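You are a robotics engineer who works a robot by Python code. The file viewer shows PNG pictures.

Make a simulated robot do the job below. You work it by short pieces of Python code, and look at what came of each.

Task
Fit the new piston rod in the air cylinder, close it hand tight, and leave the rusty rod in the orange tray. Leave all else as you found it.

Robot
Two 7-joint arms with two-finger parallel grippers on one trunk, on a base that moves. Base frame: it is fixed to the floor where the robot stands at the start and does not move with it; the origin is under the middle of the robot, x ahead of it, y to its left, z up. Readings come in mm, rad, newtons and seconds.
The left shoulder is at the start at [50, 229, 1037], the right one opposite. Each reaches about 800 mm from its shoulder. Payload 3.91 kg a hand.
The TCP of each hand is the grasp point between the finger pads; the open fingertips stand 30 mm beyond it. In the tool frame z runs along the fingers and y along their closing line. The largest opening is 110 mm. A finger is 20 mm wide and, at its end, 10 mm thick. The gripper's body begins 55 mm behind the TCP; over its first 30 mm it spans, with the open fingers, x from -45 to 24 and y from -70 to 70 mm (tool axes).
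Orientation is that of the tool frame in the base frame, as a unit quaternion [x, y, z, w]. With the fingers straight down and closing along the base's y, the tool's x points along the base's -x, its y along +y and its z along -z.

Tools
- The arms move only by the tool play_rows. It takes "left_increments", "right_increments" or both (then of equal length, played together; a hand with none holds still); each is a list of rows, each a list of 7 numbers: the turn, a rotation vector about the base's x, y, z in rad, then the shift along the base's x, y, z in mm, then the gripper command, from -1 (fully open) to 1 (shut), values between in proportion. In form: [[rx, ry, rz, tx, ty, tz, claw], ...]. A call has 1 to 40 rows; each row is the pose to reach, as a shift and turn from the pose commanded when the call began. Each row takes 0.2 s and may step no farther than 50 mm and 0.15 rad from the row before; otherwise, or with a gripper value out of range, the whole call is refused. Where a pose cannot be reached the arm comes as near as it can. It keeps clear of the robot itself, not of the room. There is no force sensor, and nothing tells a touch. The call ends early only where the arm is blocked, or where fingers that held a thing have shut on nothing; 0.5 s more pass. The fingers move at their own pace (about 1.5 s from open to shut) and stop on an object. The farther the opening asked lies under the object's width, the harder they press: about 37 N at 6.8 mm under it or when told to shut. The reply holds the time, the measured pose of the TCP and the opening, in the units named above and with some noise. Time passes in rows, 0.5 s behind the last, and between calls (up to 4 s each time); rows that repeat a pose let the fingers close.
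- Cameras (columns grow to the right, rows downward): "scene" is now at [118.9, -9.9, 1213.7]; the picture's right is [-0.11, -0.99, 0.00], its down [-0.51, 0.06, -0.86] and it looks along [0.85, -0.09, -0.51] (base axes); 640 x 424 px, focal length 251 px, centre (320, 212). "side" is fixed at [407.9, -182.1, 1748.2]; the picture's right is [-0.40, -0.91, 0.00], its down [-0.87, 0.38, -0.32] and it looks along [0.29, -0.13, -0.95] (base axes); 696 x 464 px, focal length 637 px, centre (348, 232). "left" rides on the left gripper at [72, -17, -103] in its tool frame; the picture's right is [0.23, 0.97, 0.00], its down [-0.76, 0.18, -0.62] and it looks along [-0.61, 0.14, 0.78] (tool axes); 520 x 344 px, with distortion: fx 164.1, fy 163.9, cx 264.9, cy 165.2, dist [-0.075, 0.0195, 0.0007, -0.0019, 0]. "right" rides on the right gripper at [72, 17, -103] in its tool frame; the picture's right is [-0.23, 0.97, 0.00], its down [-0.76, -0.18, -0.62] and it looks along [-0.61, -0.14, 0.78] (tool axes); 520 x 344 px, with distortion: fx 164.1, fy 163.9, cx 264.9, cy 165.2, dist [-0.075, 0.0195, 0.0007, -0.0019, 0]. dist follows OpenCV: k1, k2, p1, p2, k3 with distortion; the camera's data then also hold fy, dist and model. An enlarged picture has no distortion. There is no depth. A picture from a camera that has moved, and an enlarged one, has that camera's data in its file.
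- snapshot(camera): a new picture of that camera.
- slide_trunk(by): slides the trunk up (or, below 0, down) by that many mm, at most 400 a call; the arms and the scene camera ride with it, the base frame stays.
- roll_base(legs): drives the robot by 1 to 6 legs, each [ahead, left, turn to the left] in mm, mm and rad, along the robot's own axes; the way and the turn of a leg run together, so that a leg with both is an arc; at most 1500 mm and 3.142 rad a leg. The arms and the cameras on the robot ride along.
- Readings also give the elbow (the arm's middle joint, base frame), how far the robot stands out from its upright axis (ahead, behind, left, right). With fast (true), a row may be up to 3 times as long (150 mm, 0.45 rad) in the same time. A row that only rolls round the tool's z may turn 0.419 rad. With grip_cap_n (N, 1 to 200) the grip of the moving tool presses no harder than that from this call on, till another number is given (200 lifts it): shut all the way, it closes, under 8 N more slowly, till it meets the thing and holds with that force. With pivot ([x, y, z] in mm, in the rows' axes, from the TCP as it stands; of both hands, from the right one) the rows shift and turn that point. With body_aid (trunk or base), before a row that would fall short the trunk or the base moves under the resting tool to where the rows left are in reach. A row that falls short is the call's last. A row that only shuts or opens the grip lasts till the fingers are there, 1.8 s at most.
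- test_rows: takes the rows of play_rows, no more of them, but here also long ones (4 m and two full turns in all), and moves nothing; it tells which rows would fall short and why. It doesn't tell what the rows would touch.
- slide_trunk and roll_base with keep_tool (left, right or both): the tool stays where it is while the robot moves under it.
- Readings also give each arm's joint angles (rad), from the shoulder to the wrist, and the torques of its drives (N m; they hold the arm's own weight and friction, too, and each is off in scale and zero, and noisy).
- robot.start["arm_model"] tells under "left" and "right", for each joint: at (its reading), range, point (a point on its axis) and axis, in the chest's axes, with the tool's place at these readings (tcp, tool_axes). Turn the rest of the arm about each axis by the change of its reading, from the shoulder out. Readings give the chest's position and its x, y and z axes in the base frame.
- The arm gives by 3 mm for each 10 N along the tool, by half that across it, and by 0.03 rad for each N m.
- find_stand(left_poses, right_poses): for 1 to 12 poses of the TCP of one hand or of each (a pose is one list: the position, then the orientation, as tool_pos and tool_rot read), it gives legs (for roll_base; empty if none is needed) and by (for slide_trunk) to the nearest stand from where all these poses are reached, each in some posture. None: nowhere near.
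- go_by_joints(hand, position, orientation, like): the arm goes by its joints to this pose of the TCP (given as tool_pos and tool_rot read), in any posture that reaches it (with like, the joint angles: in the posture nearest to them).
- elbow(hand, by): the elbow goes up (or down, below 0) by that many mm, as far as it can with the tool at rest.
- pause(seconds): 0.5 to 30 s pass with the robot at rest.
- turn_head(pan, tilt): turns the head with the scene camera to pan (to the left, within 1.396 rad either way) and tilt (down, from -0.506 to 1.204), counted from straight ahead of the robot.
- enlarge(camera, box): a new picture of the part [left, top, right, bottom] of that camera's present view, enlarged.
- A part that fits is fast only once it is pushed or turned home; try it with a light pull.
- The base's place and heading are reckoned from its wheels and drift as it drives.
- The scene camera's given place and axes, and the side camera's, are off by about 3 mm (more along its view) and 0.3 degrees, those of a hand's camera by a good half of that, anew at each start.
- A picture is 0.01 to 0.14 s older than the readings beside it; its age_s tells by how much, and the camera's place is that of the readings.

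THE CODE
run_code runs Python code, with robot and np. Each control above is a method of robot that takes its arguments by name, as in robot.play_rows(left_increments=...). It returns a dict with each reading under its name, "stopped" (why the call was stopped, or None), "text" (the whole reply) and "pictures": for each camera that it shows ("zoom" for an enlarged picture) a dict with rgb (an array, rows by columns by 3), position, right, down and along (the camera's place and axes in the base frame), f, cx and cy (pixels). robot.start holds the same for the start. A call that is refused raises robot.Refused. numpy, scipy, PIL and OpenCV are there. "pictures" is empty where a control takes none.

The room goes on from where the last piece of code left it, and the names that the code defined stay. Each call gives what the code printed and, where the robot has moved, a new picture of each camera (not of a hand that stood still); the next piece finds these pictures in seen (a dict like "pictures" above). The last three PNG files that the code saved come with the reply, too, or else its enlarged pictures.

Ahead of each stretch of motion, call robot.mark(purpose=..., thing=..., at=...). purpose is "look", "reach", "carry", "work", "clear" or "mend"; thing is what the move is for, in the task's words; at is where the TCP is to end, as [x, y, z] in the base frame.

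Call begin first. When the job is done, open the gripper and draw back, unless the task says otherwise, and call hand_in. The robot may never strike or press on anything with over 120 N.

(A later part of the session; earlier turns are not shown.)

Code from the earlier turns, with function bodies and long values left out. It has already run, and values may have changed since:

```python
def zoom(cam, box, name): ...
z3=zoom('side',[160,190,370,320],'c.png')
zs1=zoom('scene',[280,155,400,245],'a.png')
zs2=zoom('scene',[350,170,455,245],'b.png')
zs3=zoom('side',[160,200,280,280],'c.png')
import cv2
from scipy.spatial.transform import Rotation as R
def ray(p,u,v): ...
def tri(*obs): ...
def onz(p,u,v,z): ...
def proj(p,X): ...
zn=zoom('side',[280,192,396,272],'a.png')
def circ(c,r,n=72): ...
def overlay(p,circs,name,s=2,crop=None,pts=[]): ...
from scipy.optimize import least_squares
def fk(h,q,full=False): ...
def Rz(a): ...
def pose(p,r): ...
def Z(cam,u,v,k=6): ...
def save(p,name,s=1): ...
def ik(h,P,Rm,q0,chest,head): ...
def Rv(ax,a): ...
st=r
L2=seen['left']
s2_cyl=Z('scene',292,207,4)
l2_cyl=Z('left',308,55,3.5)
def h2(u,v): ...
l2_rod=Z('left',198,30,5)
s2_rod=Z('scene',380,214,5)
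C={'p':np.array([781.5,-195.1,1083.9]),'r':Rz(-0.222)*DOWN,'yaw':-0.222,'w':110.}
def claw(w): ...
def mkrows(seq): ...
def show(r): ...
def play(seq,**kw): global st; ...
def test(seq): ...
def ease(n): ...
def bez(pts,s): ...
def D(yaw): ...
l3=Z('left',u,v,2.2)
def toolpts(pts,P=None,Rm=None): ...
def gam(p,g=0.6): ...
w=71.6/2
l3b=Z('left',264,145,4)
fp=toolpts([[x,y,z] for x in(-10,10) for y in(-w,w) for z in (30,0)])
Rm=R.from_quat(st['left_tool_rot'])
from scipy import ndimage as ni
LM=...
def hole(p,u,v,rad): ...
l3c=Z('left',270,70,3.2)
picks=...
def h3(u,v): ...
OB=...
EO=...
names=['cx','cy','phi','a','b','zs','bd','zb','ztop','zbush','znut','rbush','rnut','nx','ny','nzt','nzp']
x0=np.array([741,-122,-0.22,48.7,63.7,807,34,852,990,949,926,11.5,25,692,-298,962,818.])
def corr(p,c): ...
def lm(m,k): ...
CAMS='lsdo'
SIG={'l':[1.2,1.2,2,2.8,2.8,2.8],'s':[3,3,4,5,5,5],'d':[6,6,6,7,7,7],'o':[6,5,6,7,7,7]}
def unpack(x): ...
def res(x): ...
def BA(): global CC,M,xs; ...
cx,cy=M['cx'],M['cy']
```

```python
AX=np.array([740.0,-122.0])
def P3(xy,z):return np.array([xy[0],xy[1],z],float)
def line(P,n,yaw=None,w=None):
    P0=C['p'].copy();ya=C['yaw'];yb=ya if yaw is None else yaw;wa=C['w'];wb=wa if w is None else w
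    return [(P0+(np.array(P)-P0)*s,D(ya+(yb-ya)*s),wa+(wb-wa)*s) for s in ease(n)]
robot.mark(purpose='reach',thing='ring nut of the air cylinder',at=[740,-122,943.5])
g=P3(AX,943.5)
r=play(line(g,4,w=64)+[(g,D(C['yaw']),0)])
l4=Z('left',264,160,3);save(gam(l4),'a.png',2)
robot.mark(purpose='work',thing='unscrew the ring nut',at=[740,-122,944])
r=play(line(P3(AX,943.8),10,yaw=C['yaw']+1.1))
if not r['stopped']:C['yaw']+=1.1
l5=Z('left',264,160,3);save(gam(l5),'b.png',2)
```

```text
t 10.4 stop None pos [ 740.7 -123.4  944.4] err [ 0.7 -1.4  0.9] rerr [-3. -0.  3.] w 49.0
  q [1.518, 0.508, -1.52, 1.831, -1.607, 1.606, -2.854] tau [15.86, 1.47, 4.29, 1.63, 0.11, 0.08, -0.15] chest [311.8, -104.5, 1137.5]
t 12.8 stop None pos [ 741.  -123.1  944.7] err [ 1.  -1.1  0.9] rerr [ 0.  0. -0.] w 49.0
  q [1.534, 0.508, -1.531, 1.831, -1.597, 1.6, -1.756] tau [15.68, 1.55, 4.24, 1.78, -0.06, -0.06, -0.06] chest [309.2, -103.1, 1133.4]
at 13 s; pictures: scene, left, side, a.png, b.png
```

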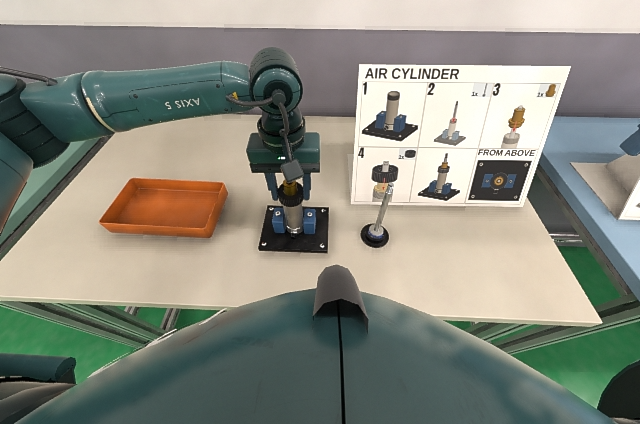

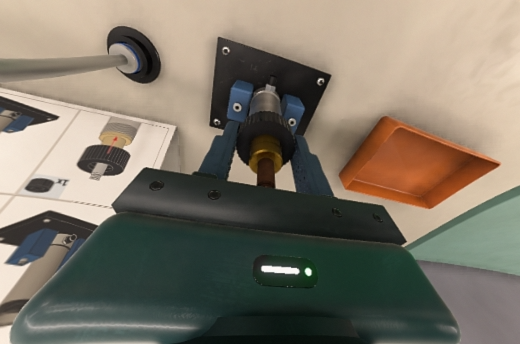

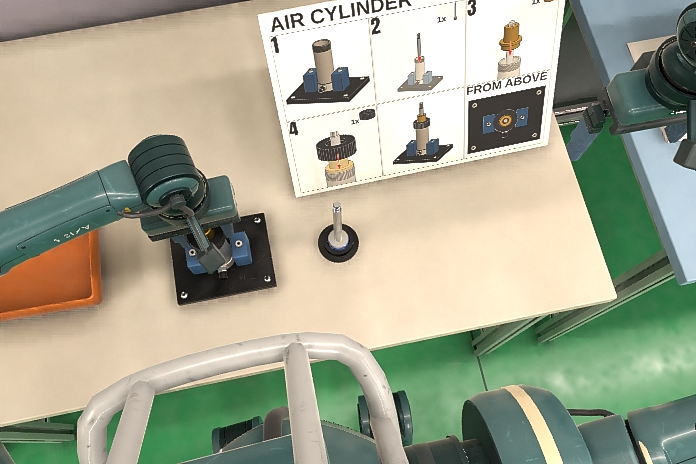

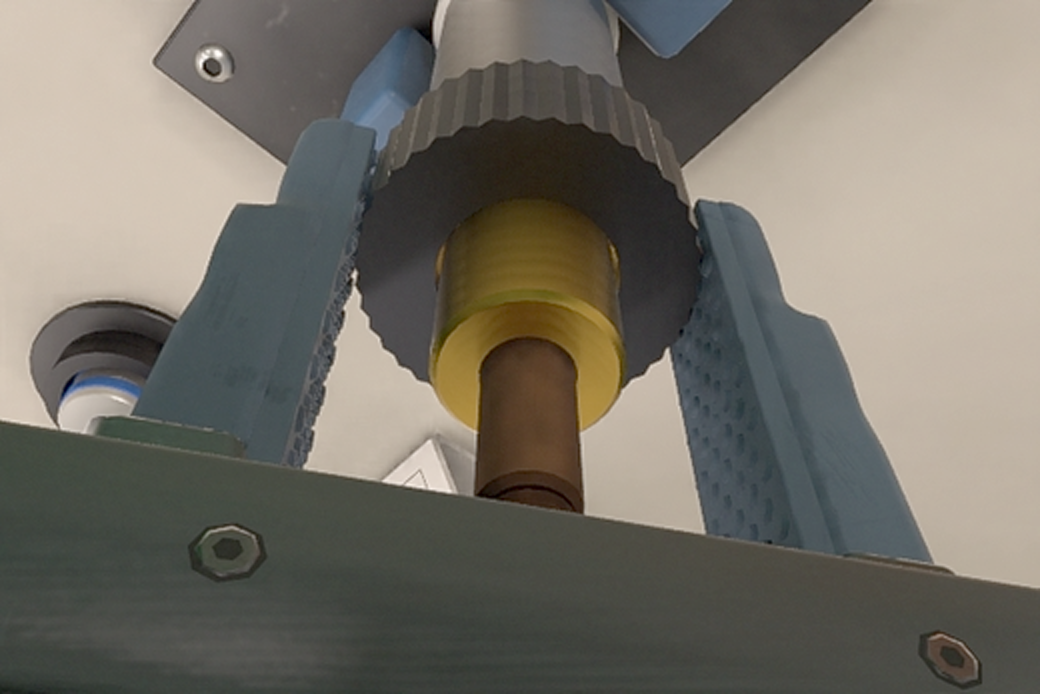

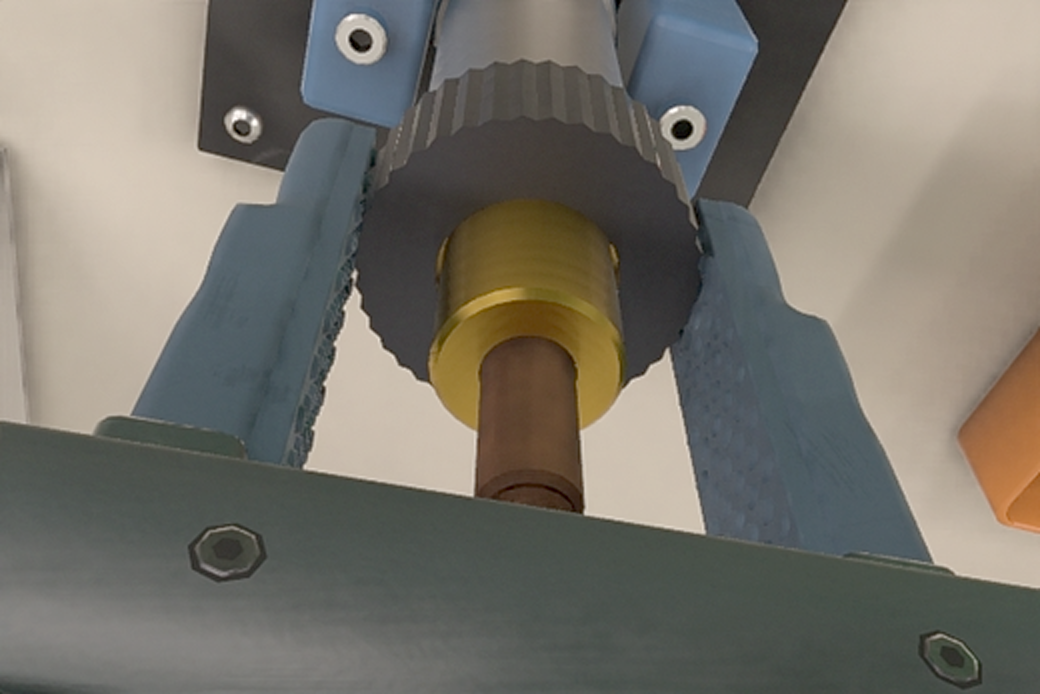

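```python
def camA(p):
    A=np.array([p['right'],p['down'],p['along']],float).T;U,_,Vt=np.linalg.svd(A);return U@Vt
MA=(R.from_matrix([D(-0.222).inv().as_matrix()@camA(L2),D(-1.26).inv().as_matrix()@camA(l3)])).mean().as_matrix()
MP=np.array([72.15,-17.2,-103.5])
def tcp(p):
    Rm=R.from_matrix(camA(p)@MA.T);return np.array(p['position'])-Rm.apply(MP),Rm
def where(p=None):
    p=robot.snapshot(camera='left')['pictures']['left'] if p is None else p
    P,Rm=tcp(p);print('  cam-tcp',P,'err',P-C['p'],'rerr',np.round((Rm*C['r'].inv()).as_rotvec()*1000,1));return P,Rm
print(tcp(l3)[0],tcp(l4)[0],tcp(l5)[0],seen['scene']['position'])
def ramp(n,k=3):
    v=np.ones(n)
    for i in range(min(k,n//2)):v[i]=v[-1-i]=(i+1)/(k+1)
    return np.cumsum(v)/v.sum()
def screw(dyaw,dz,n,w=None,k=2):
    P0=C['p'].copy();return [(P0+[0,0,dz*s],D(C['yaw']+dyaw*s),C['w'] if w is None else w) for s in ramp(n,k)]
def turn(dyaw,dz,n,w=None,k=2,**kw):
    r=play(screw(dyaw,dz,n,w,k),**kw)
    if not r['stopped']:C['yaw']+=dyaw
    where();return r
robot.mark(purpose='work',thing='unscrew the ring nut',at=[740,-122,945.2])
try:
    r=turn(4.62,1.4,18)
except robot.Refused as e:
    print(e);r=turn(4.62,1.4,34)
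l6=Z('left',264,160,3);save(gam(l6),'a.png',2)
s6=Z('scene',292,195,6);save(gam(s6),'b.png',2)
```

```text
[ 740.38 -120.61  972.82] [ 740.9  -122.07  944.42] [ 740.57 -121.23  943.05] [ 412.3 -122.4 1279.9]
t 16.7 stop None pos [ 740.5 -122.9  945.5] err [ 0.5 -0.9  0.3] rerr [-6.  1. -1.] w 49.0
  q [1.473, 0.504, -1.463, 1.833, -1.637, 1.649, 2.861] tau [15.45, 1.36, 4.36, 1.56, 0.04, 0.15, -0.11] chest [309.7, -103.3, 1137.0]
  cam-tcp [ 741.09 -122.99  945.56] err [ 1.09 -0.99  0.36] rerr [-2.2  0.5  0. ]
at 17 s; pictures: scene, left, side, a.png, b.png
```

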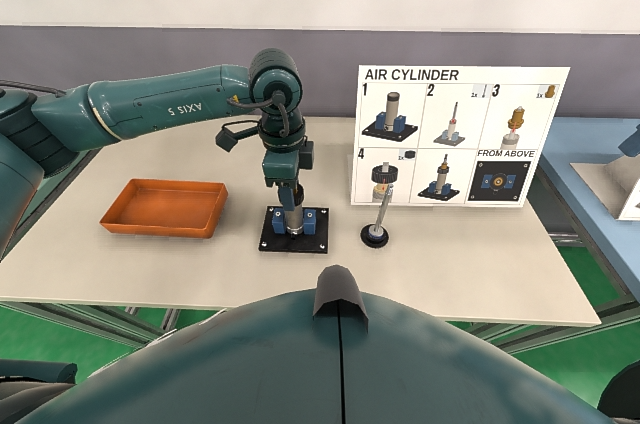

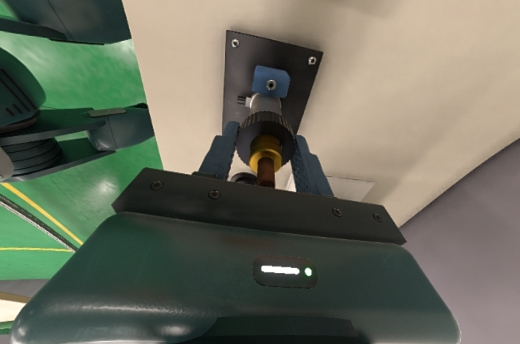

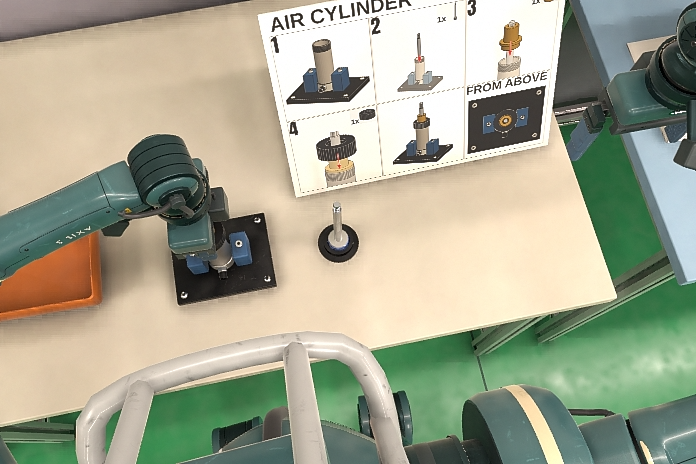

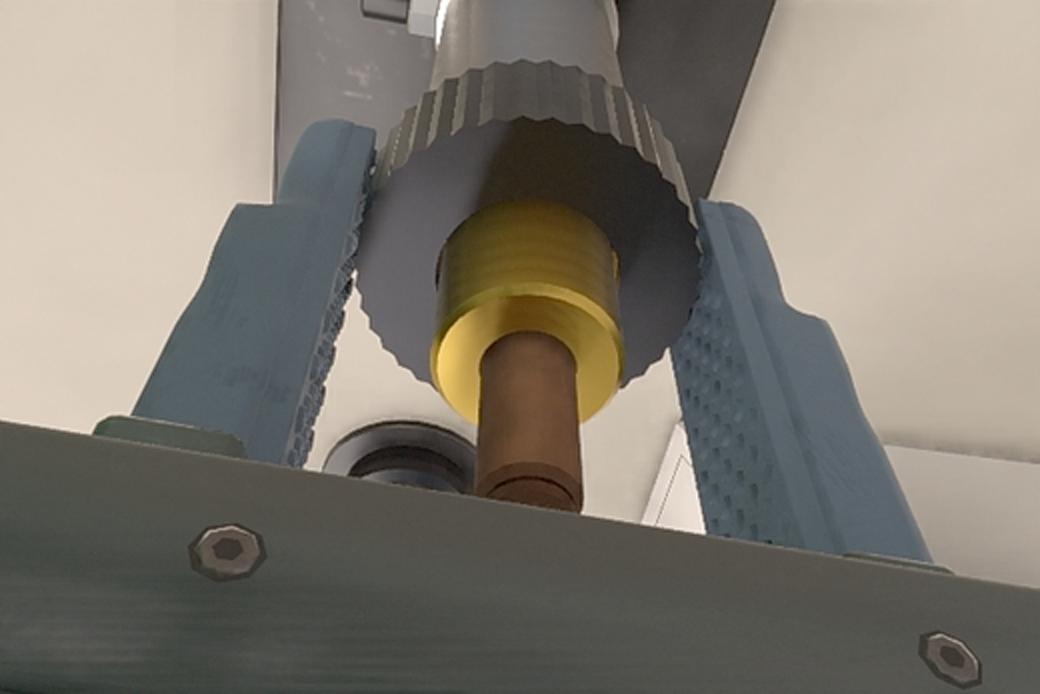

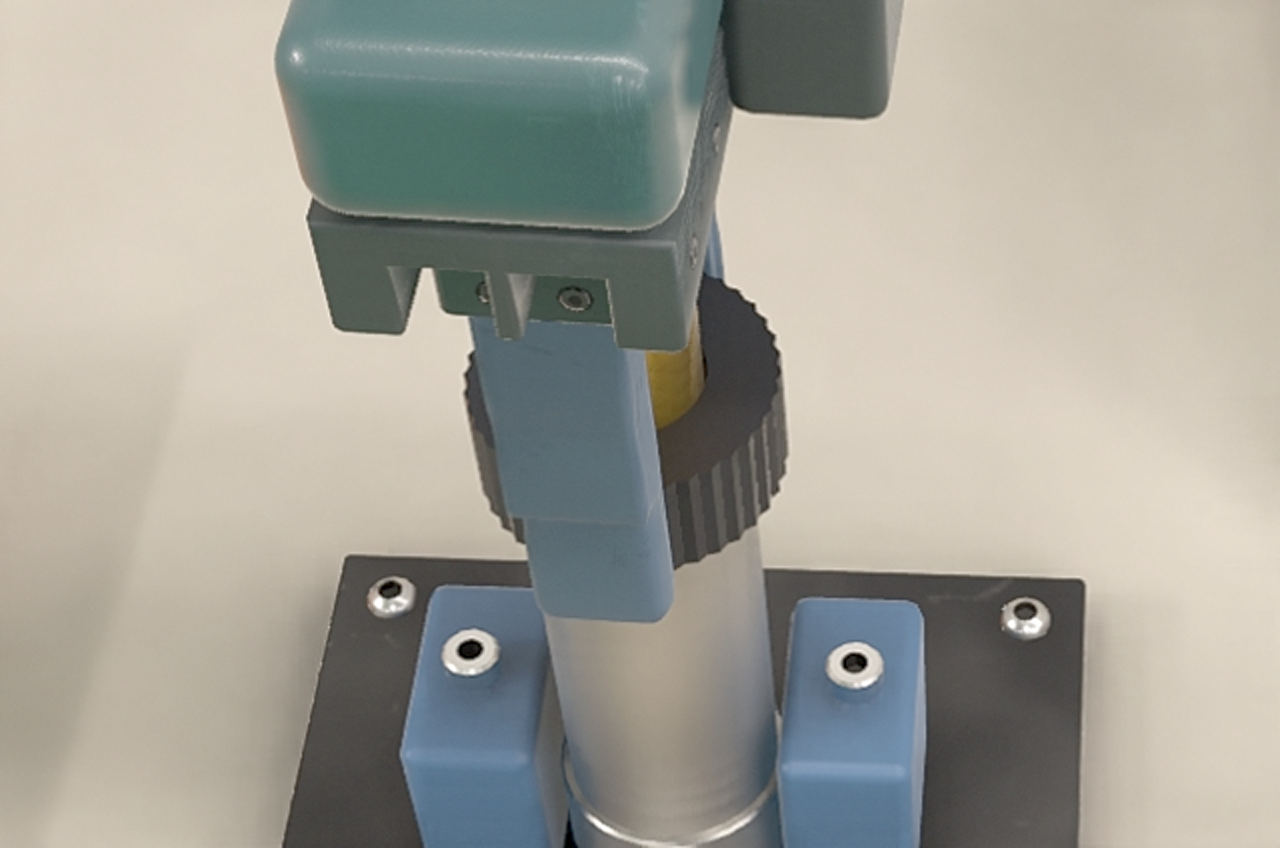

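```python
def patch(p,X,half=9,res=0.2):
    t=np.arange(-half,half+1e-6,res);gx,gy=np.meshgrid(t,t)
    uv=proj(p,np.stack([gx.ravel()+X[0],gy.ravel()+X[1],np.full(gx.size,X[2])],1)).astype(np.float32)
    return cv2.remap(p['rgb'],uv[:,0].reshape(gx.shape),uv[:,1].reshape(gx.shape),cv2.INTER_CUBIC),t
def findhole(p,X):
    im,t=patch(p,X);g=im.astype(np.float32).min(2)
    tt=np.arange(-17,18)*0.2;rr=np.hypot(*np.meshgrid(tt,tt));T=np.clip((rr-1.6)/0.6,0,1).astype(np.float32);mask=(rr<3.4).astype(np.float32)
    sc=cv2.matchTemplate(np.sqrt(g),T,cv2.TM_CCOEFF_NORMED,mask=mask);sc[~np.isfinite(sc)]=0
    j,i=np.unravel_index(sc.argmax(),sc.shape)
    if sc[j,i]<0.72 or sc[j,i]>1.001 or min(i,j)<1 or max(i,j)>sc.shape[0]-2:return None
    di=0.5*(sc[j,i-1]-sc[j,i+1])/(sc[j,i-1]-2*sc[j,i]+sc[j,i+1]);dj=0.5*(sc[j-1,i]-sc[j+1,i])/(sc[j-1,i]-2*sc[j,i]+sc[j+1,i])
    return proj(p,X+[t[0]+(i+di+17)*0.2,t[0]+(j+dj+17)*0.2,0])
def loc(cam='left',verbose=True,k=None):
    full=robot.snapshot(camera=cam)['pictures'][cam];c0=CC[{'left':'l','scene':'s','side':'d'}[cam]]
    u,v=proj(corr(full,c0),P3([M['cx'],M['cy']],M['zs']+10))
    p=Z(cam,u,v,k or (2.4 if cam=='left' else 4));return locp(p,c0,cam,verbose)
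def locp(p,c0,cam='left',verbose=True):
    ob=[]
    for k in LM:
        X=lm(M,k);uv=findhole(corr(p,c0),X)
        if uv is not None:ob.append((k,X,uv))
    def f(c):
        q=corr(p,c0+c);out=[]
        for k,X,uv in ob:
            o,d=ray(q,*uv);e=X-o;out+=list((e-d*(e@d))/0.12)
        return np.r_[out,c[:3]/1.0,c[3:]/2.0]
    s=least_squares(f,np.zeros(6),loss='soft_l1');c=c0+s.x
    if verbose and cam=='left':
        P,Rm=tcp(corr(p,s.x));print('  loc',[o[0] for o in ob],'tcp',P,'err',P-C['p'],'rerr',np.round((Rm*C['r'].inv()).as_rotvec()*1000,1),'max',round(np.abs(s.fun).max(),1))
    elif verbose:print('  loc',cam,[o[0] for o in ob],s.x,round(np.abs(s.fun).max(),1))
    PN.append((cam,p,ob))
    return c
PN=[]
loc()
robot.mark(purpose='work',thing='try the ring nut with a light pull',at=[740,-122,948])
r=play(line(P3(AX,948.2),2));where();loc()
l7=Z('left',264,160,3);save(gam(l7),'a.png',2)
```

```text
loc ['FL', 'BL', 'bL'] tcp [ 740.19 -122.42  945.63] err [ 0.19 -0.42  0.43] rerr [-1.7  0.3 -3.1] max 1.3
t 17.2 stop None pos [ 740.5 -122.9  945.5] err [ 0.5 -0.9 -2.7] rerr [-6.  1. -1.] w 49.0
  q [1.475, 0.506, -1.461, 1.834, -1.635, 1.649, 2.862] tau [20.07, 1.85, 5.68, 1.99, 0.04, 0.47, -0.1] chest [310.1, -103.4, 1136.8]
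  cam-tcp [ 741.08 -122.98  945.56] err [ 1.08 -0.98 -2.64] rerr [-2.1  0.6 -0.1]
  loc ['FL', 'BL', 'bL'] tcp [ 740.15 -122.38  945.58] err [ 0.15 -0.38 -2.62] rerr [-1.6  1.   0. ] max 0.9
at 17 s; pictures: scene, side, a.png
```

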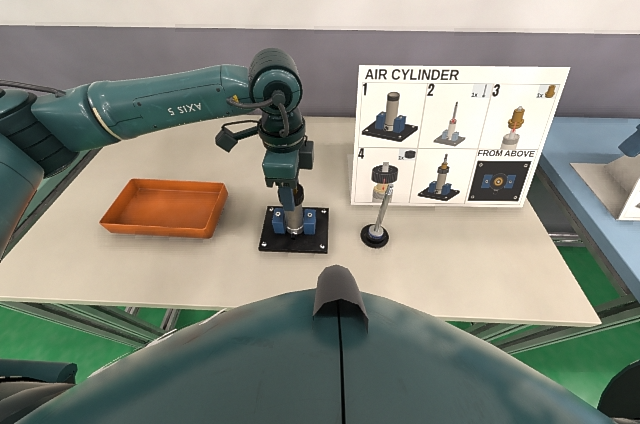

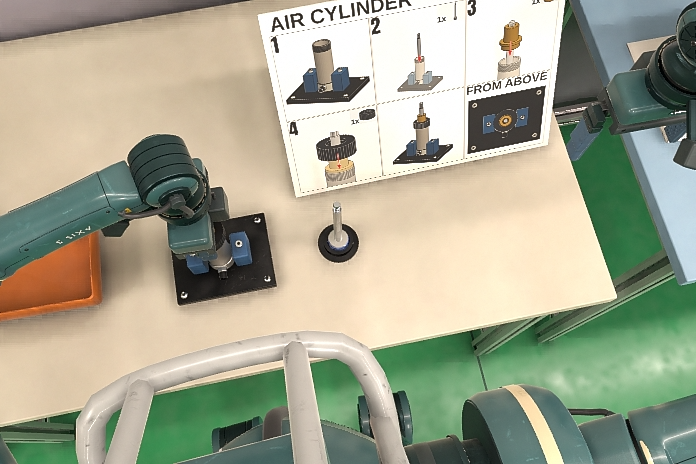

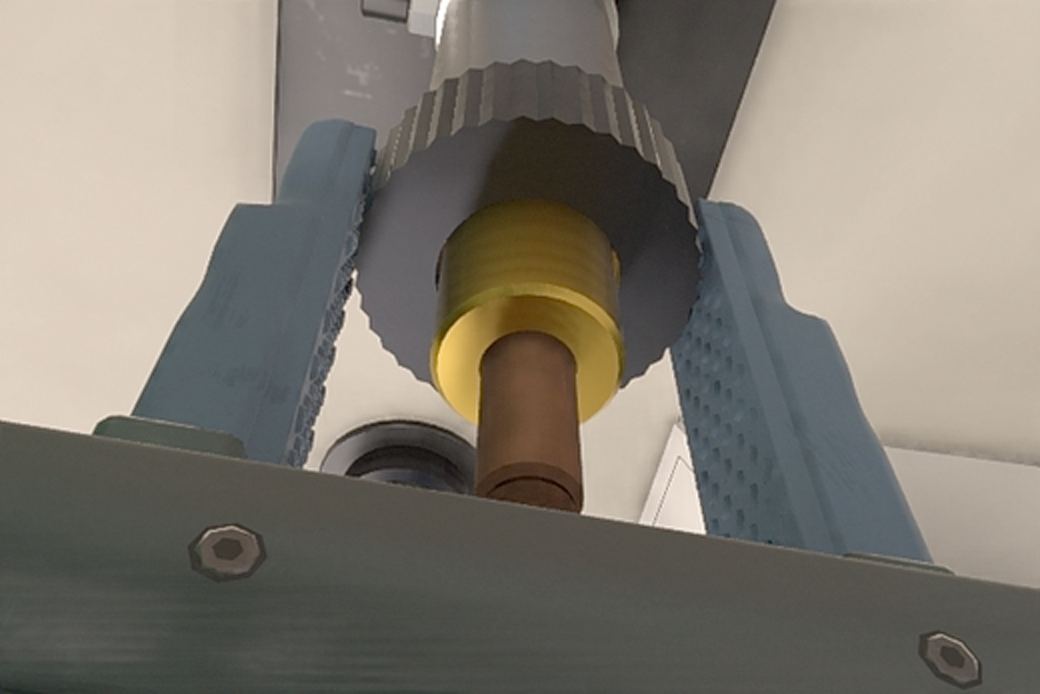

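```python
def regrip(yaw,z,wopen=62,n=17,**kw):
    P0=C['p'].copy();ya=C['yaw'];Pz=P3(AX,z)
    seq=[(P0,D(ya),wopen)]+[(P0+(Pz-P0)*s,D(ya+(yaw-ya)*s),wopen) for s in ramp(n,2)]+[(Pz,D(yaw),0)]
    r=play(seq,**kw)
    if not r['stopped']:C['yaw']=yaw
    where();return r
robot.mark(purpose='reach',thing='ring nut, new grip for the next turn',at=[740,-122,945])
r=regrip(-1.28,945.0);loc()
if not r['stopped']:
    robot.mark(purpose='work',thing='unscrew the ring nut',at=[740,-122,949])
    r=turn(5.76,4.0,21);loc()
l8=Z('left',264,160,3);save(gam(l8),'a.png',2)
```

```text
t 22.5 stop None pos [ 740.1 -121.9  945.9] err [0.1 0.1 0.9] rerr [-2.  4.  0.] w 49.0
  q [1.52, 0.51, -1.522, 1.831, -1.604, 1.602, -2.88] tau [16.36, 1.11, 4.07, 1.87, -0.17, 0.16, -0.07] chest [309.6, -103.4, 1139.8]
  cam-tcp [ 740.8  -122.07  946.04] err [ 0.8  -0.07  1.04] rerr [-3.5  2.2 -0.5]
  loc ['FR', 'FL', 'BL', 'bL'] tcp [ 740.08 -121.88  946.3 ] err [0.08 0.12 1.3 ] rerr [-3.3  2.5 -0.9] max 1.7
t 27.2 stop None pos [ 740.6 -123.1  947.7] err [ 0.6 -1.1 -1.3] rerr [-1.  4.  1.] w 49.0
  q [1.471, 0.503, -1.452, 1.831, -1.634, 1.662, 2.883] tau [18.62, 1.28, 5.44, 1.77, -0.26, 0.15, -0.06] chest [310.9, -103.2, 1136.5]
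  cam-tcp [ 741.17 -122.35  947.06] err [ 1.17 -0.35 -1.94] rerr [-0.8  2.2  2.5]
  loc ['FL', 'BL', 'bL'] tcp [ 740.33 -122.12  947.48] err [ 0.33 -0.12 -1.52] rerr [-0.8  2.9  1.3] max 0.7
at 27 s; pictures: scene, side, a.png
```

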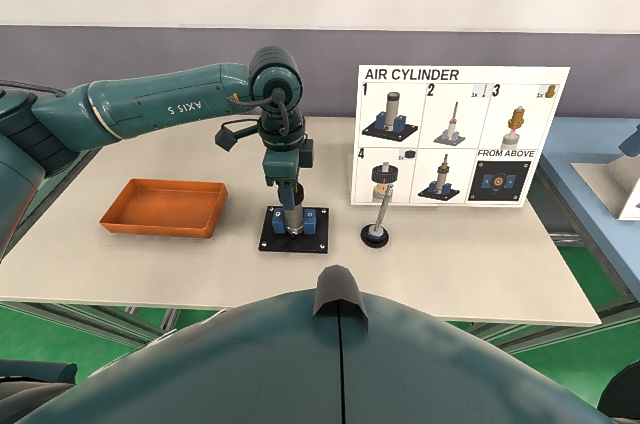

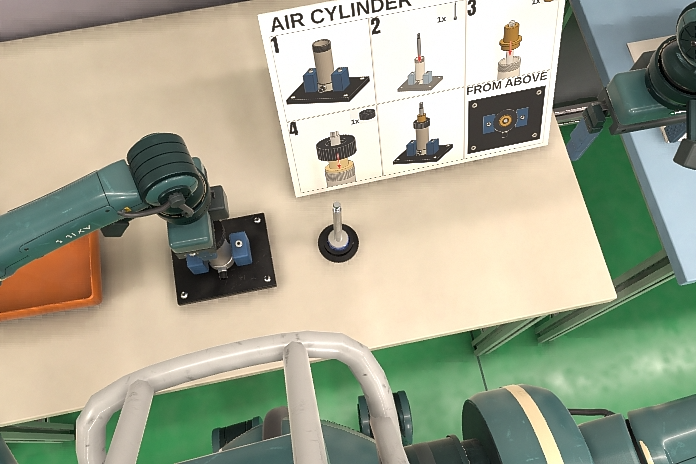

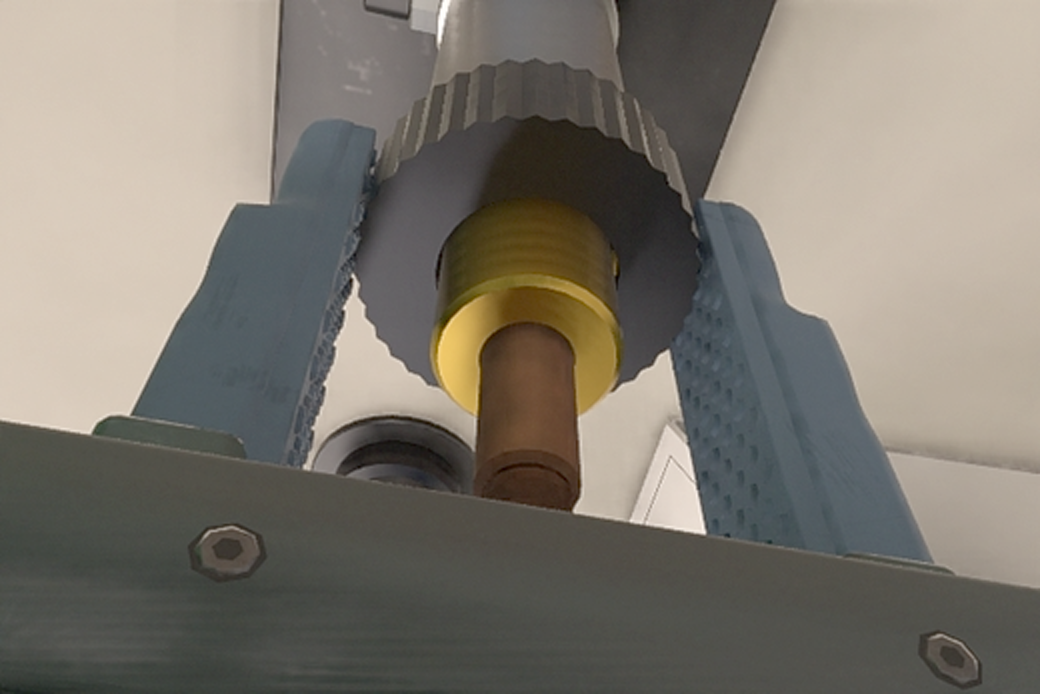

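```python
turns=5.72+5.76;zg=945.0
for i in range(2):
    zg+=1.2
    robot.mark(purpose='reach',thing='ring nut, new grip for the next turn',at=[740,-122,zg])
    r=regrip(-1.28,zg);c=loc();za=tcp(corr(PN[-1][1],c-CC['l']))[0][2]
    if r['stopped']:break
    robot.mark(purpose='work',thing='unscrew the ring nut',at=[740,-122,zg+4])
    r=turn(5.76,4.0,21);c=loc();zb=tcp(corr(PN[-1][1],c-CC['l']))[0][2];turns+=5.76
    print('rise',zb-za,'turns',turns/2/np.pi)
    if r['stopped'] or zb-za>2.1 or zb-za<0.8:break
l9=Z('left',264,160,3);save(gam(l9),'a.png',2)
s9=Z('scene',292,195,6);save(gam(s9),'b.png',1)
```

```text
t 32.4 stop None pos [ 741.2 -121.7  946.3] err [1.2 0.3 0.1] rerr [ 0. -3.  1.] w 49.3
  q [1.527, 0.506, -1.518, 1.833, -1.602, 1.611, -2.875] tau [16.16, 1.23, 4.11, 1.74, -0.13, 0.2, -0.04] chest [310.5, -103.8, 1137.0]
  cam-tcp [ 740.2  -122.56  946.87] err [ 0.2  -0.56  0.67] rerr [ 1.  -3.6  0.9]
  loc ['FR', 'BL', 'bL'] tcp [ 739.94 -122.17  947.05] err [-0.06 -0.17  0.85] rerr [ 0.8 -3.5  0.6] max 0.4
t 37.0 stop None pos [ 739.7 -122.   948.7] err [-0.3  0.  -1.5] rerr [-2. -1. -0.] w 49.3
  q [1.471, 0.504, -1.45, 1.834, -1.637, 1.662, 2.883] tau [18.38, 1.09, 5.57, 1.73, -0.19, 0.18, -0.03] chest [310.8, -103.3, 1136.8]
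  cam-tcp [ 741.2  -122.8   948.41] err [ 1.2  -0.8  -1.79] rerr [-4.1 -3.  -1.7]
  loc ['FL', 'BL', 'bL'] tcp [ 740.07 -122.07  948.33] err [ 0.07 -0.07 -1.87] rerr [-3.6 -2.6 -3.8] max 0.9
rise 1.2769104459752043 turns 2.743831218904276
t 42.2 stop None pos [ 740.  -122.2  948.2] err [ 0.  -0.2  0.8] rerr [-0.  3. -3.] w 49.1
  q [1.524, 0.506, -1.51, 1.829, -1.6, 1.618, -2.878] tau [16.09, 1.28, 4.19, 1.72, -0.07, 0.1, -0.09] chest [310.5, -103.3, 1136.3]
  cam-tcp [ 741.1  -122.47  947.73] err [ 1.1  -0.47  0.33] rerr [ 0.9  0.3 -2. ]
  loc ['FR', 'FL', 'BL', 'bL'] tcp [ 740.15 -122.37  947.82] err [ 0.15 -0.37  0.42] rerr [ 0.7  0.8 -2.1] max 1.7
t 46.8 stop None pos [ 740.1 -122.3  952. ] err [ 0.1 -0.3  0.6] rerr [-1.  4.  1.] w 48.8
  q [1.497, 0.504, -1.468, 1.829, -1.613, 1.651, 2.88] tau [15.72, 1.55, 4.2, 2.0, -0.17, 0.16, -0.07] chest [310.6, -103.3, 1136.4]
  cam-tcp [ 740.83 -121.95  950.56] err [ 0.83  0.05 -0.84] rerr [-0.8  2.3 -0.7]
  loc ['FL', 'BL', 'bL'] tcp [ 740.57 -122.17  952.01] err [ 0.57 -0.17  0.61] rerr [-1.4  2.3 -1.2] max 1.0
rise 4.187089365311294 turns 3.660563691113593
at 47 s; pictures: scene, left, side, a.png, b.png
```

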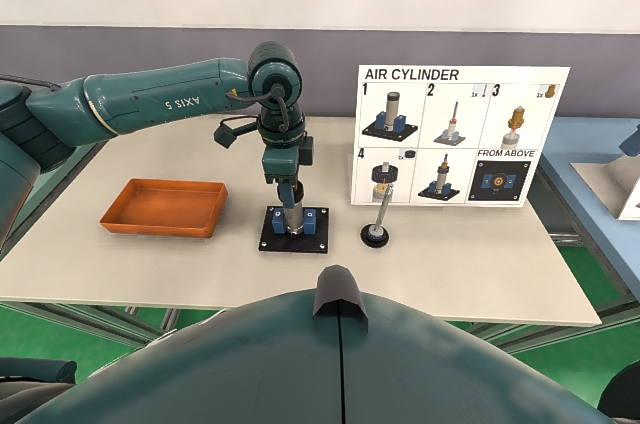

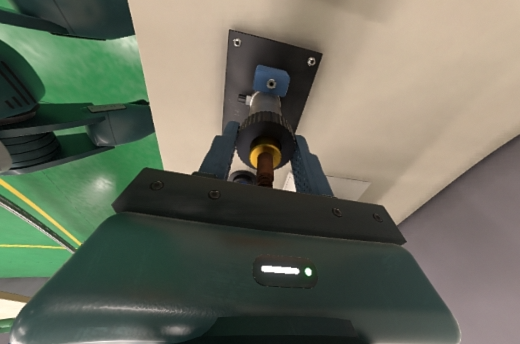

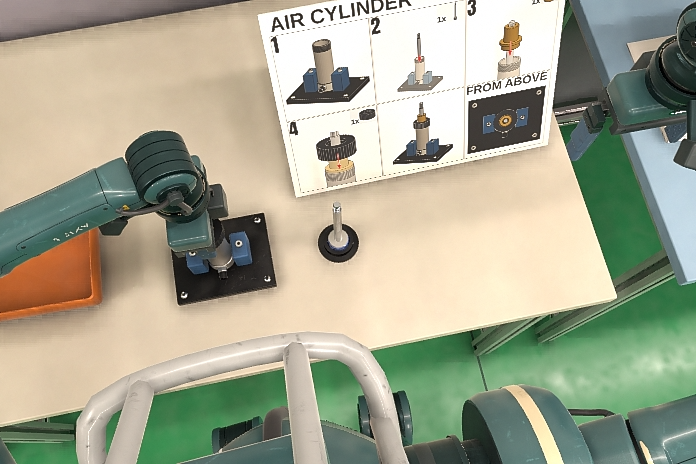

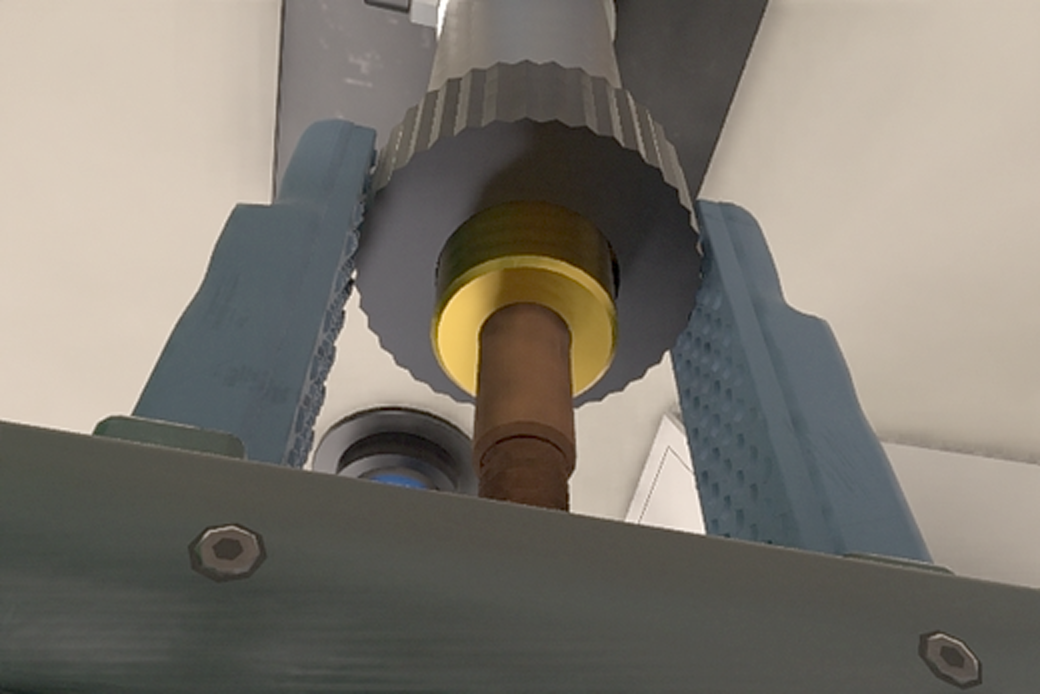

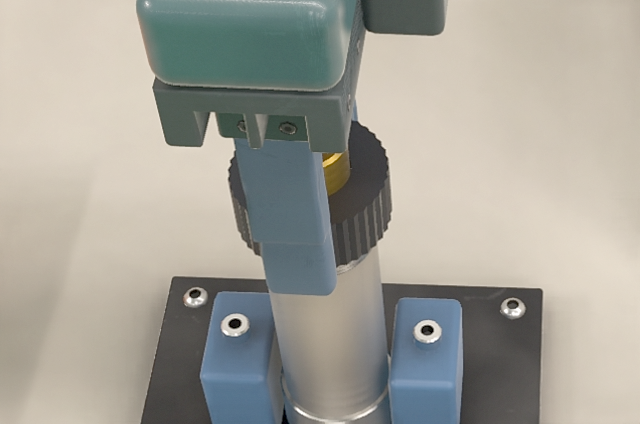

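```python
sc=corr(s2_cyl,CC['s']);lc=corr(l2_cyl,CC['l']);l3cc=corr(l3c,CC['l'])
FLt=tri((sc,*h2(372,757)),(lc,*h2(786,230)),(l3cc,*h2(521,53)));FRt=tri((sc,*h2(926,777)),(lc,*h2(276,69)),(l3cc,*h2(141,585)))
print(FLt,FRt)
def zat(p,u,v,xy):
    o,d=ray(p,u,v);t=(np.array(xy[:2])-o[:2])@d[:2]/(d[:2]@d[:2]);return o[2]+t*d[2]
print(zat(sc,*h2(378,776),FLt[0]),zat(sc,*h2(924,796),FRt[0]))
oc=corr(zs1,CC['o']);print(zat(oc,160,379.5,FLt[0]),zat(oc,412,393,FRt[0]))
def TB(xp,yp):return Rz(-0.22).apply([xp,yp,0])[:2]
NUT=TB(655,215);BUSH=TB(655,130);print(NUT,BUSH)
def route(pts,rad,vmax=42,v0=8,v1=4,acc=9):
    """rounded polyline -> list of (point, fraction of length); speeds in mm per row"""
    pts=[np.array(p,float) for p in pts];dense=[pts[0]]
    for i in range(1,len(pts)-1):
        a,b,c=pts[i-1:i+2];ra,rb=rad[i-1] if hasattr(rad[i-1],'__len__') else (rad[i-1],)*2
        p=b+(a-b)/np.linalg.norm(a-b)*ra;q=b+(c-b)/np.linalg.norm(c-b)*rb
        dense+=[bez([p,b,q],s) for s in np.linspace(0,1,30)]
    dense=np.array(dense+[pts[-1]]);L=np.r_[0,np.cumsum(np.linalg.norm(np.diff(dense,axis=0),axis=1))]
    s=np.linspace(0,L[-1],2000);v=np.minimum(vmax,np.minimum(np.sqrt(v0**2+2*acc*s),np.sqrt(v1**2+2*acc*0.6*(L[-1]-s))))
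    t=np.r_[0,np.cumsum(np.diff(s)/v[1:])];n=int(np.ceil(t[-1]));ss=np.interp(np.arange(1,n+1)*t[-1]/n,t,s)
    return [(np.array([np.interp(x,L,dense[:,k]) for k in range(3)]),x) for x in ss],L[-1]
def sm(x,a,b):
    t=np.clip((x-a)/(b-a),0,1);return 0.5*(t+t*t*(3-2*t))
def go(pts,rad,yaw=None,w=None,ys=None,ws=None,**kw):
    rt,L=route([C['p']]+list(pts),rad,**kw);ya=C['yaw'];yb=ya if yaw is None else yaw;wa=C['w'];wb=wa if w is None else w
    ys=ys or (0,0);ws=ws or (0,0)
    return [(P,D(ya+(yb-ya)*sm(x,ys[0],L-ys[1])),wa+(wb-wa)*sm(x,ws[0],L-ws[1])) for P,x in rt]
seq=go([P3(AX,1060),P3(NUT,1045),P3(NUT,845)],[(25,45),(95,120)],yaw=4.1,ys=(80,30),v0=5,acc=6)
for a in seq:print(a[0])
t=test(seq)
```

```text
(array([698.17, -36.74, 809.3 ]), [0.15, 0.31, 0.17]) (array([ 666.49, -182.08,  809.49]), [0.24, 0.28, 0.4])
798.820416755495 799.1490619718204
798.9972497921585 800.2922708260523
[686.13  66.88] [667.58 -16.07]
[ 740.   -122.    959.16]
[ 740.   -122.    972.51]
[ 740.   -122.    991.45]
[ 740.   -122.   1015.99]
[ 739.25 -119.35 1045.62]
[ 730.38  -88.26 1056.98]
[ 719.38  -49.71 1054.26]
[ 708.31  -10.9  1050.46]
[ 698.39   23.9  1036.63]
[ 691.61   47.68 1011.34]
[688.05  60.14 981.89]
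[686.55  65.4  953.51]
[686.14  66.84 927.99]
[686.13  66.88 905.77]
[686.13  66.88 886.9 ]
[686.13  66.88 871.39]
[686.13  66.88 859.24]
[686.13  66.88 850.44]
[686.13  66.88 845.  ]
every row is in reach
at 47 s; pictures: scene, side
```

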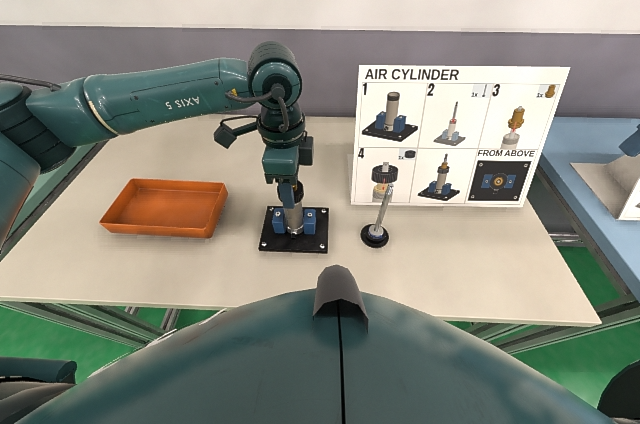

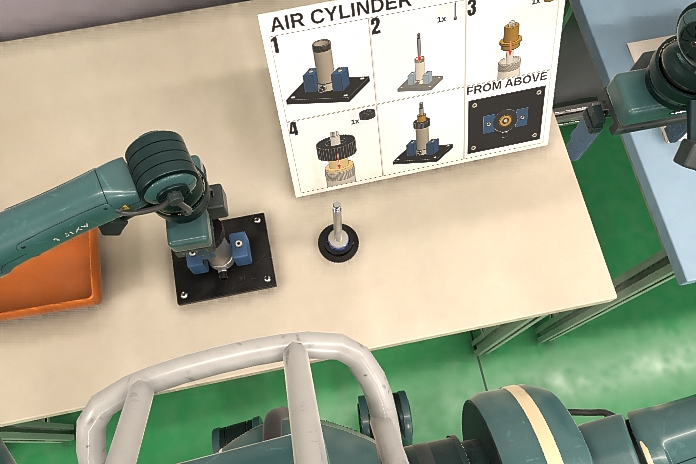

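```python
NUT=TB(648,210);BUSH=TB(648,125)
robot.mark(purpose='carry',thing='ring nut, to the table',at=list(P3(NUT,830.3)))
seq=go([P3(AX,1072),P3(NUT,1055),P3(NUT,830.3)],[(28,45),(95,120)],yaw=4.1,ys=(90,40),v0=4,v1=2,acc=6)
r=play(seq)
if not r['stopped']:C['yaw']=4.1
where();loc()
l10=Z('left',264,150,3);save(gam(l10),'a.png',1)
u,v=proj(seen['scene'],P3(NUT,810));s10=Z('scene',u,v,6);save(gam(s10),'b.png',1)
s10b=Z('scene',292,188,6);save(s10b,'c.png',2)
```

```text
t 51.2 stop None pos [678.5  62.6 831.2] err [ 0.29 -0.93  0.9 ] rerr [1. 3. 0.] w 48.8
  q [1.306, 1.143, -1.726, 2.258, -1.915, 1.342, 2.347] tau [9.55, 3.12, 3.29, 2.83, -0.11, 0.05, -0.13] chest [310.6, -103.3, 1137.0]
  cam-tcp [679.75  62.97 829.85] err [ 1.54 -0.55 -0.45] rerr [1.2 1.  0.8]
  loc ['BL'] tcp [679.07  62.27 830.43] err [ 0.86 -1.25  0.13] rerr [0.6 1.1 0.2] max 1.0
at 51 s; pictures: scene, left, side, a.png, b.png, c.png
```

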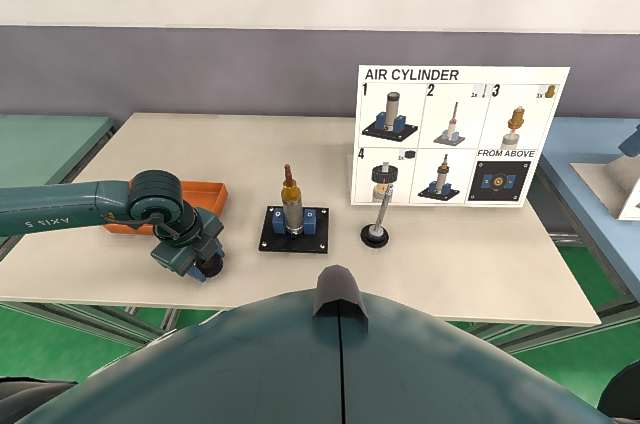

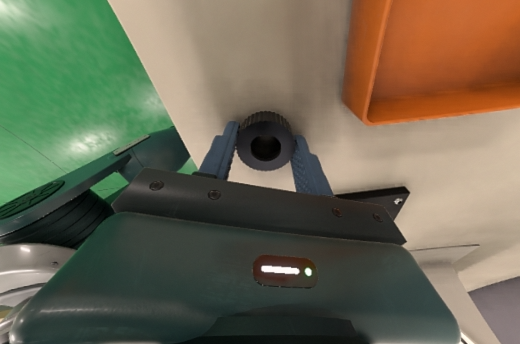

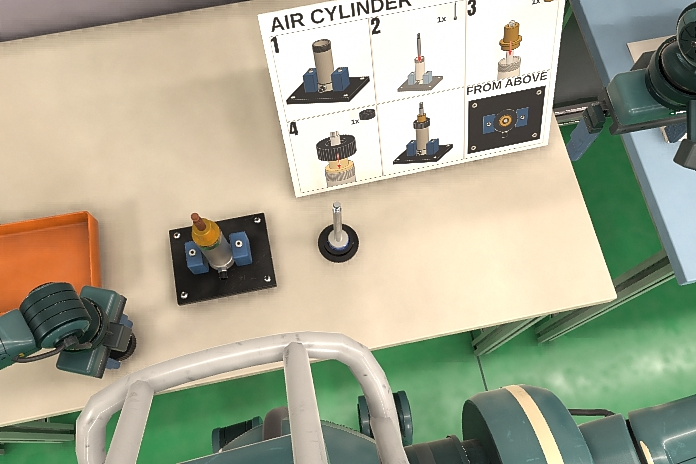

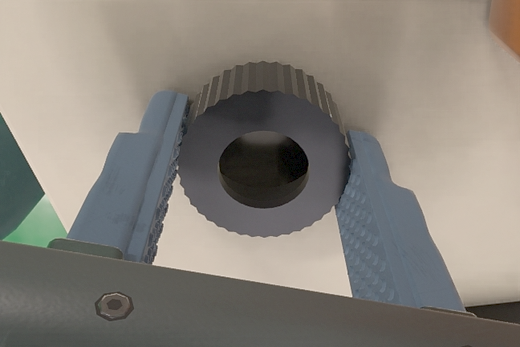

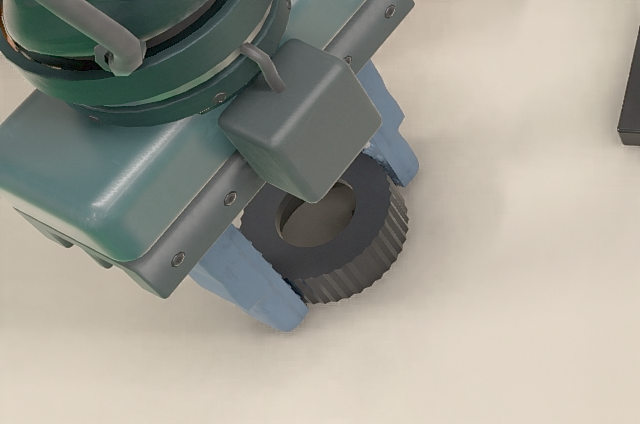

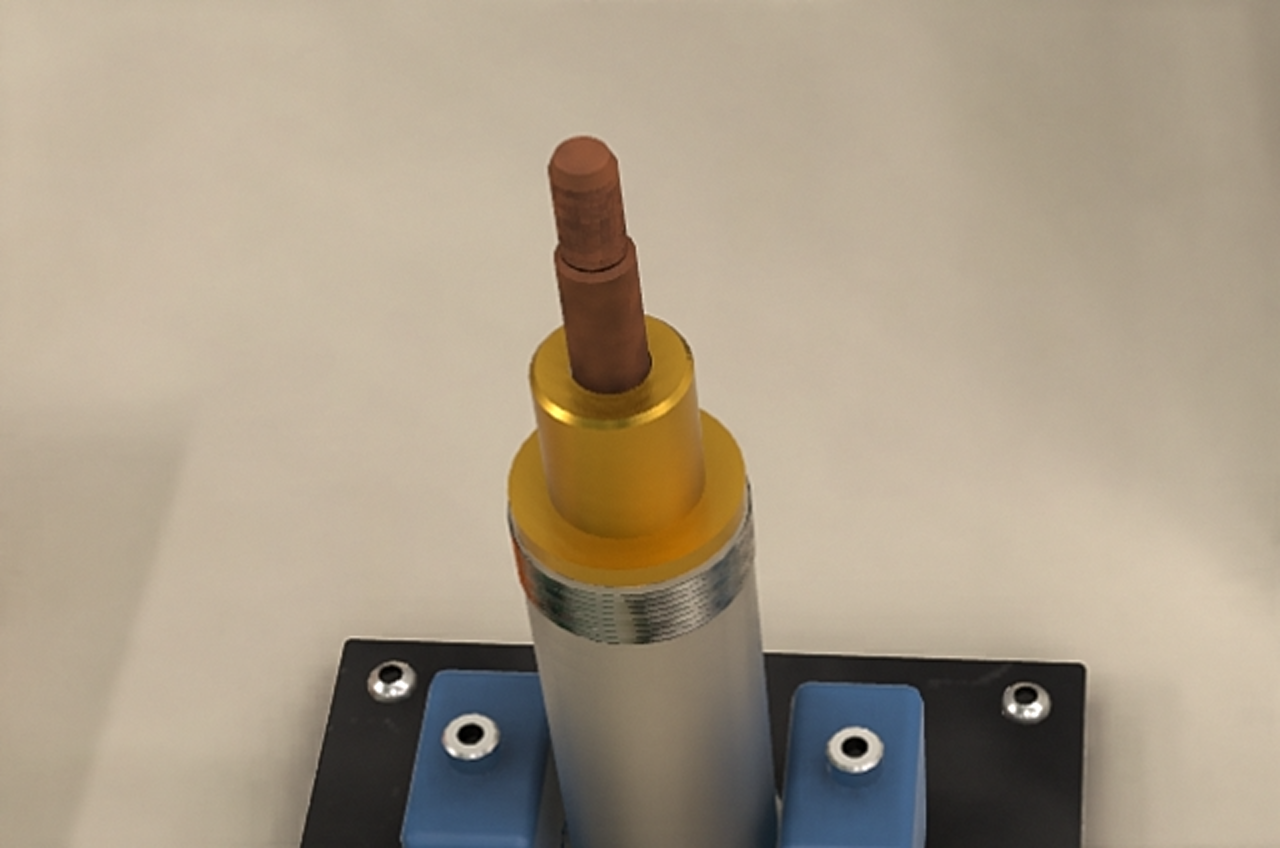

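```python
robot.mark(purpose='clear',thing='ring nut',at=list(P3(NUT,830.3)))
r=play([(C['p'],C['r'],64)]);where()
l11=Z('left',264,150,3);save(gam(l11),'a.png',1)
cs=loc('scene');s11=Z('scene',292,188,6)
cx,cy=M['cx'],M['cy']
overlay(corr(s11,cs),[((cx,cy,M['ztop']),4),((cx,cy,M['zbush']),11.5),((cx,cy,927),19),((cx,cy,923),19),((cx,cy,911),20)],'b.png',s=4,crop=[220,50,400,340])
ref_bush=corr(s11,cs)
```

```text
t 51.7 stop None pos [678.5  62.6 831.1] err [ 0.29 -0.93  0.8 ] rerr [1. 3. 0.] w 64.1
  q [1.306, 1.143, -1.726, 2.258, -1.915, 1.342, 2.346] tau [9.84, 3.2, 3.31, 2.98, -0.07, 0.13, -0.1] chest [310.5, -103.3, 1137.0]
  cam-tcp [679.75  62.97 829.75] err [ 1.54 -0.55 -0.55] rerr [1.1 0.9 0.7]
  loc scene ['BR', 'BL', 'bR', 'bL'] [ 0.31  0.95 -0.29  1.85  0.06 -0.11] 0.9
at 52 s; pictures: scene, left, side, a.png, b.png
```

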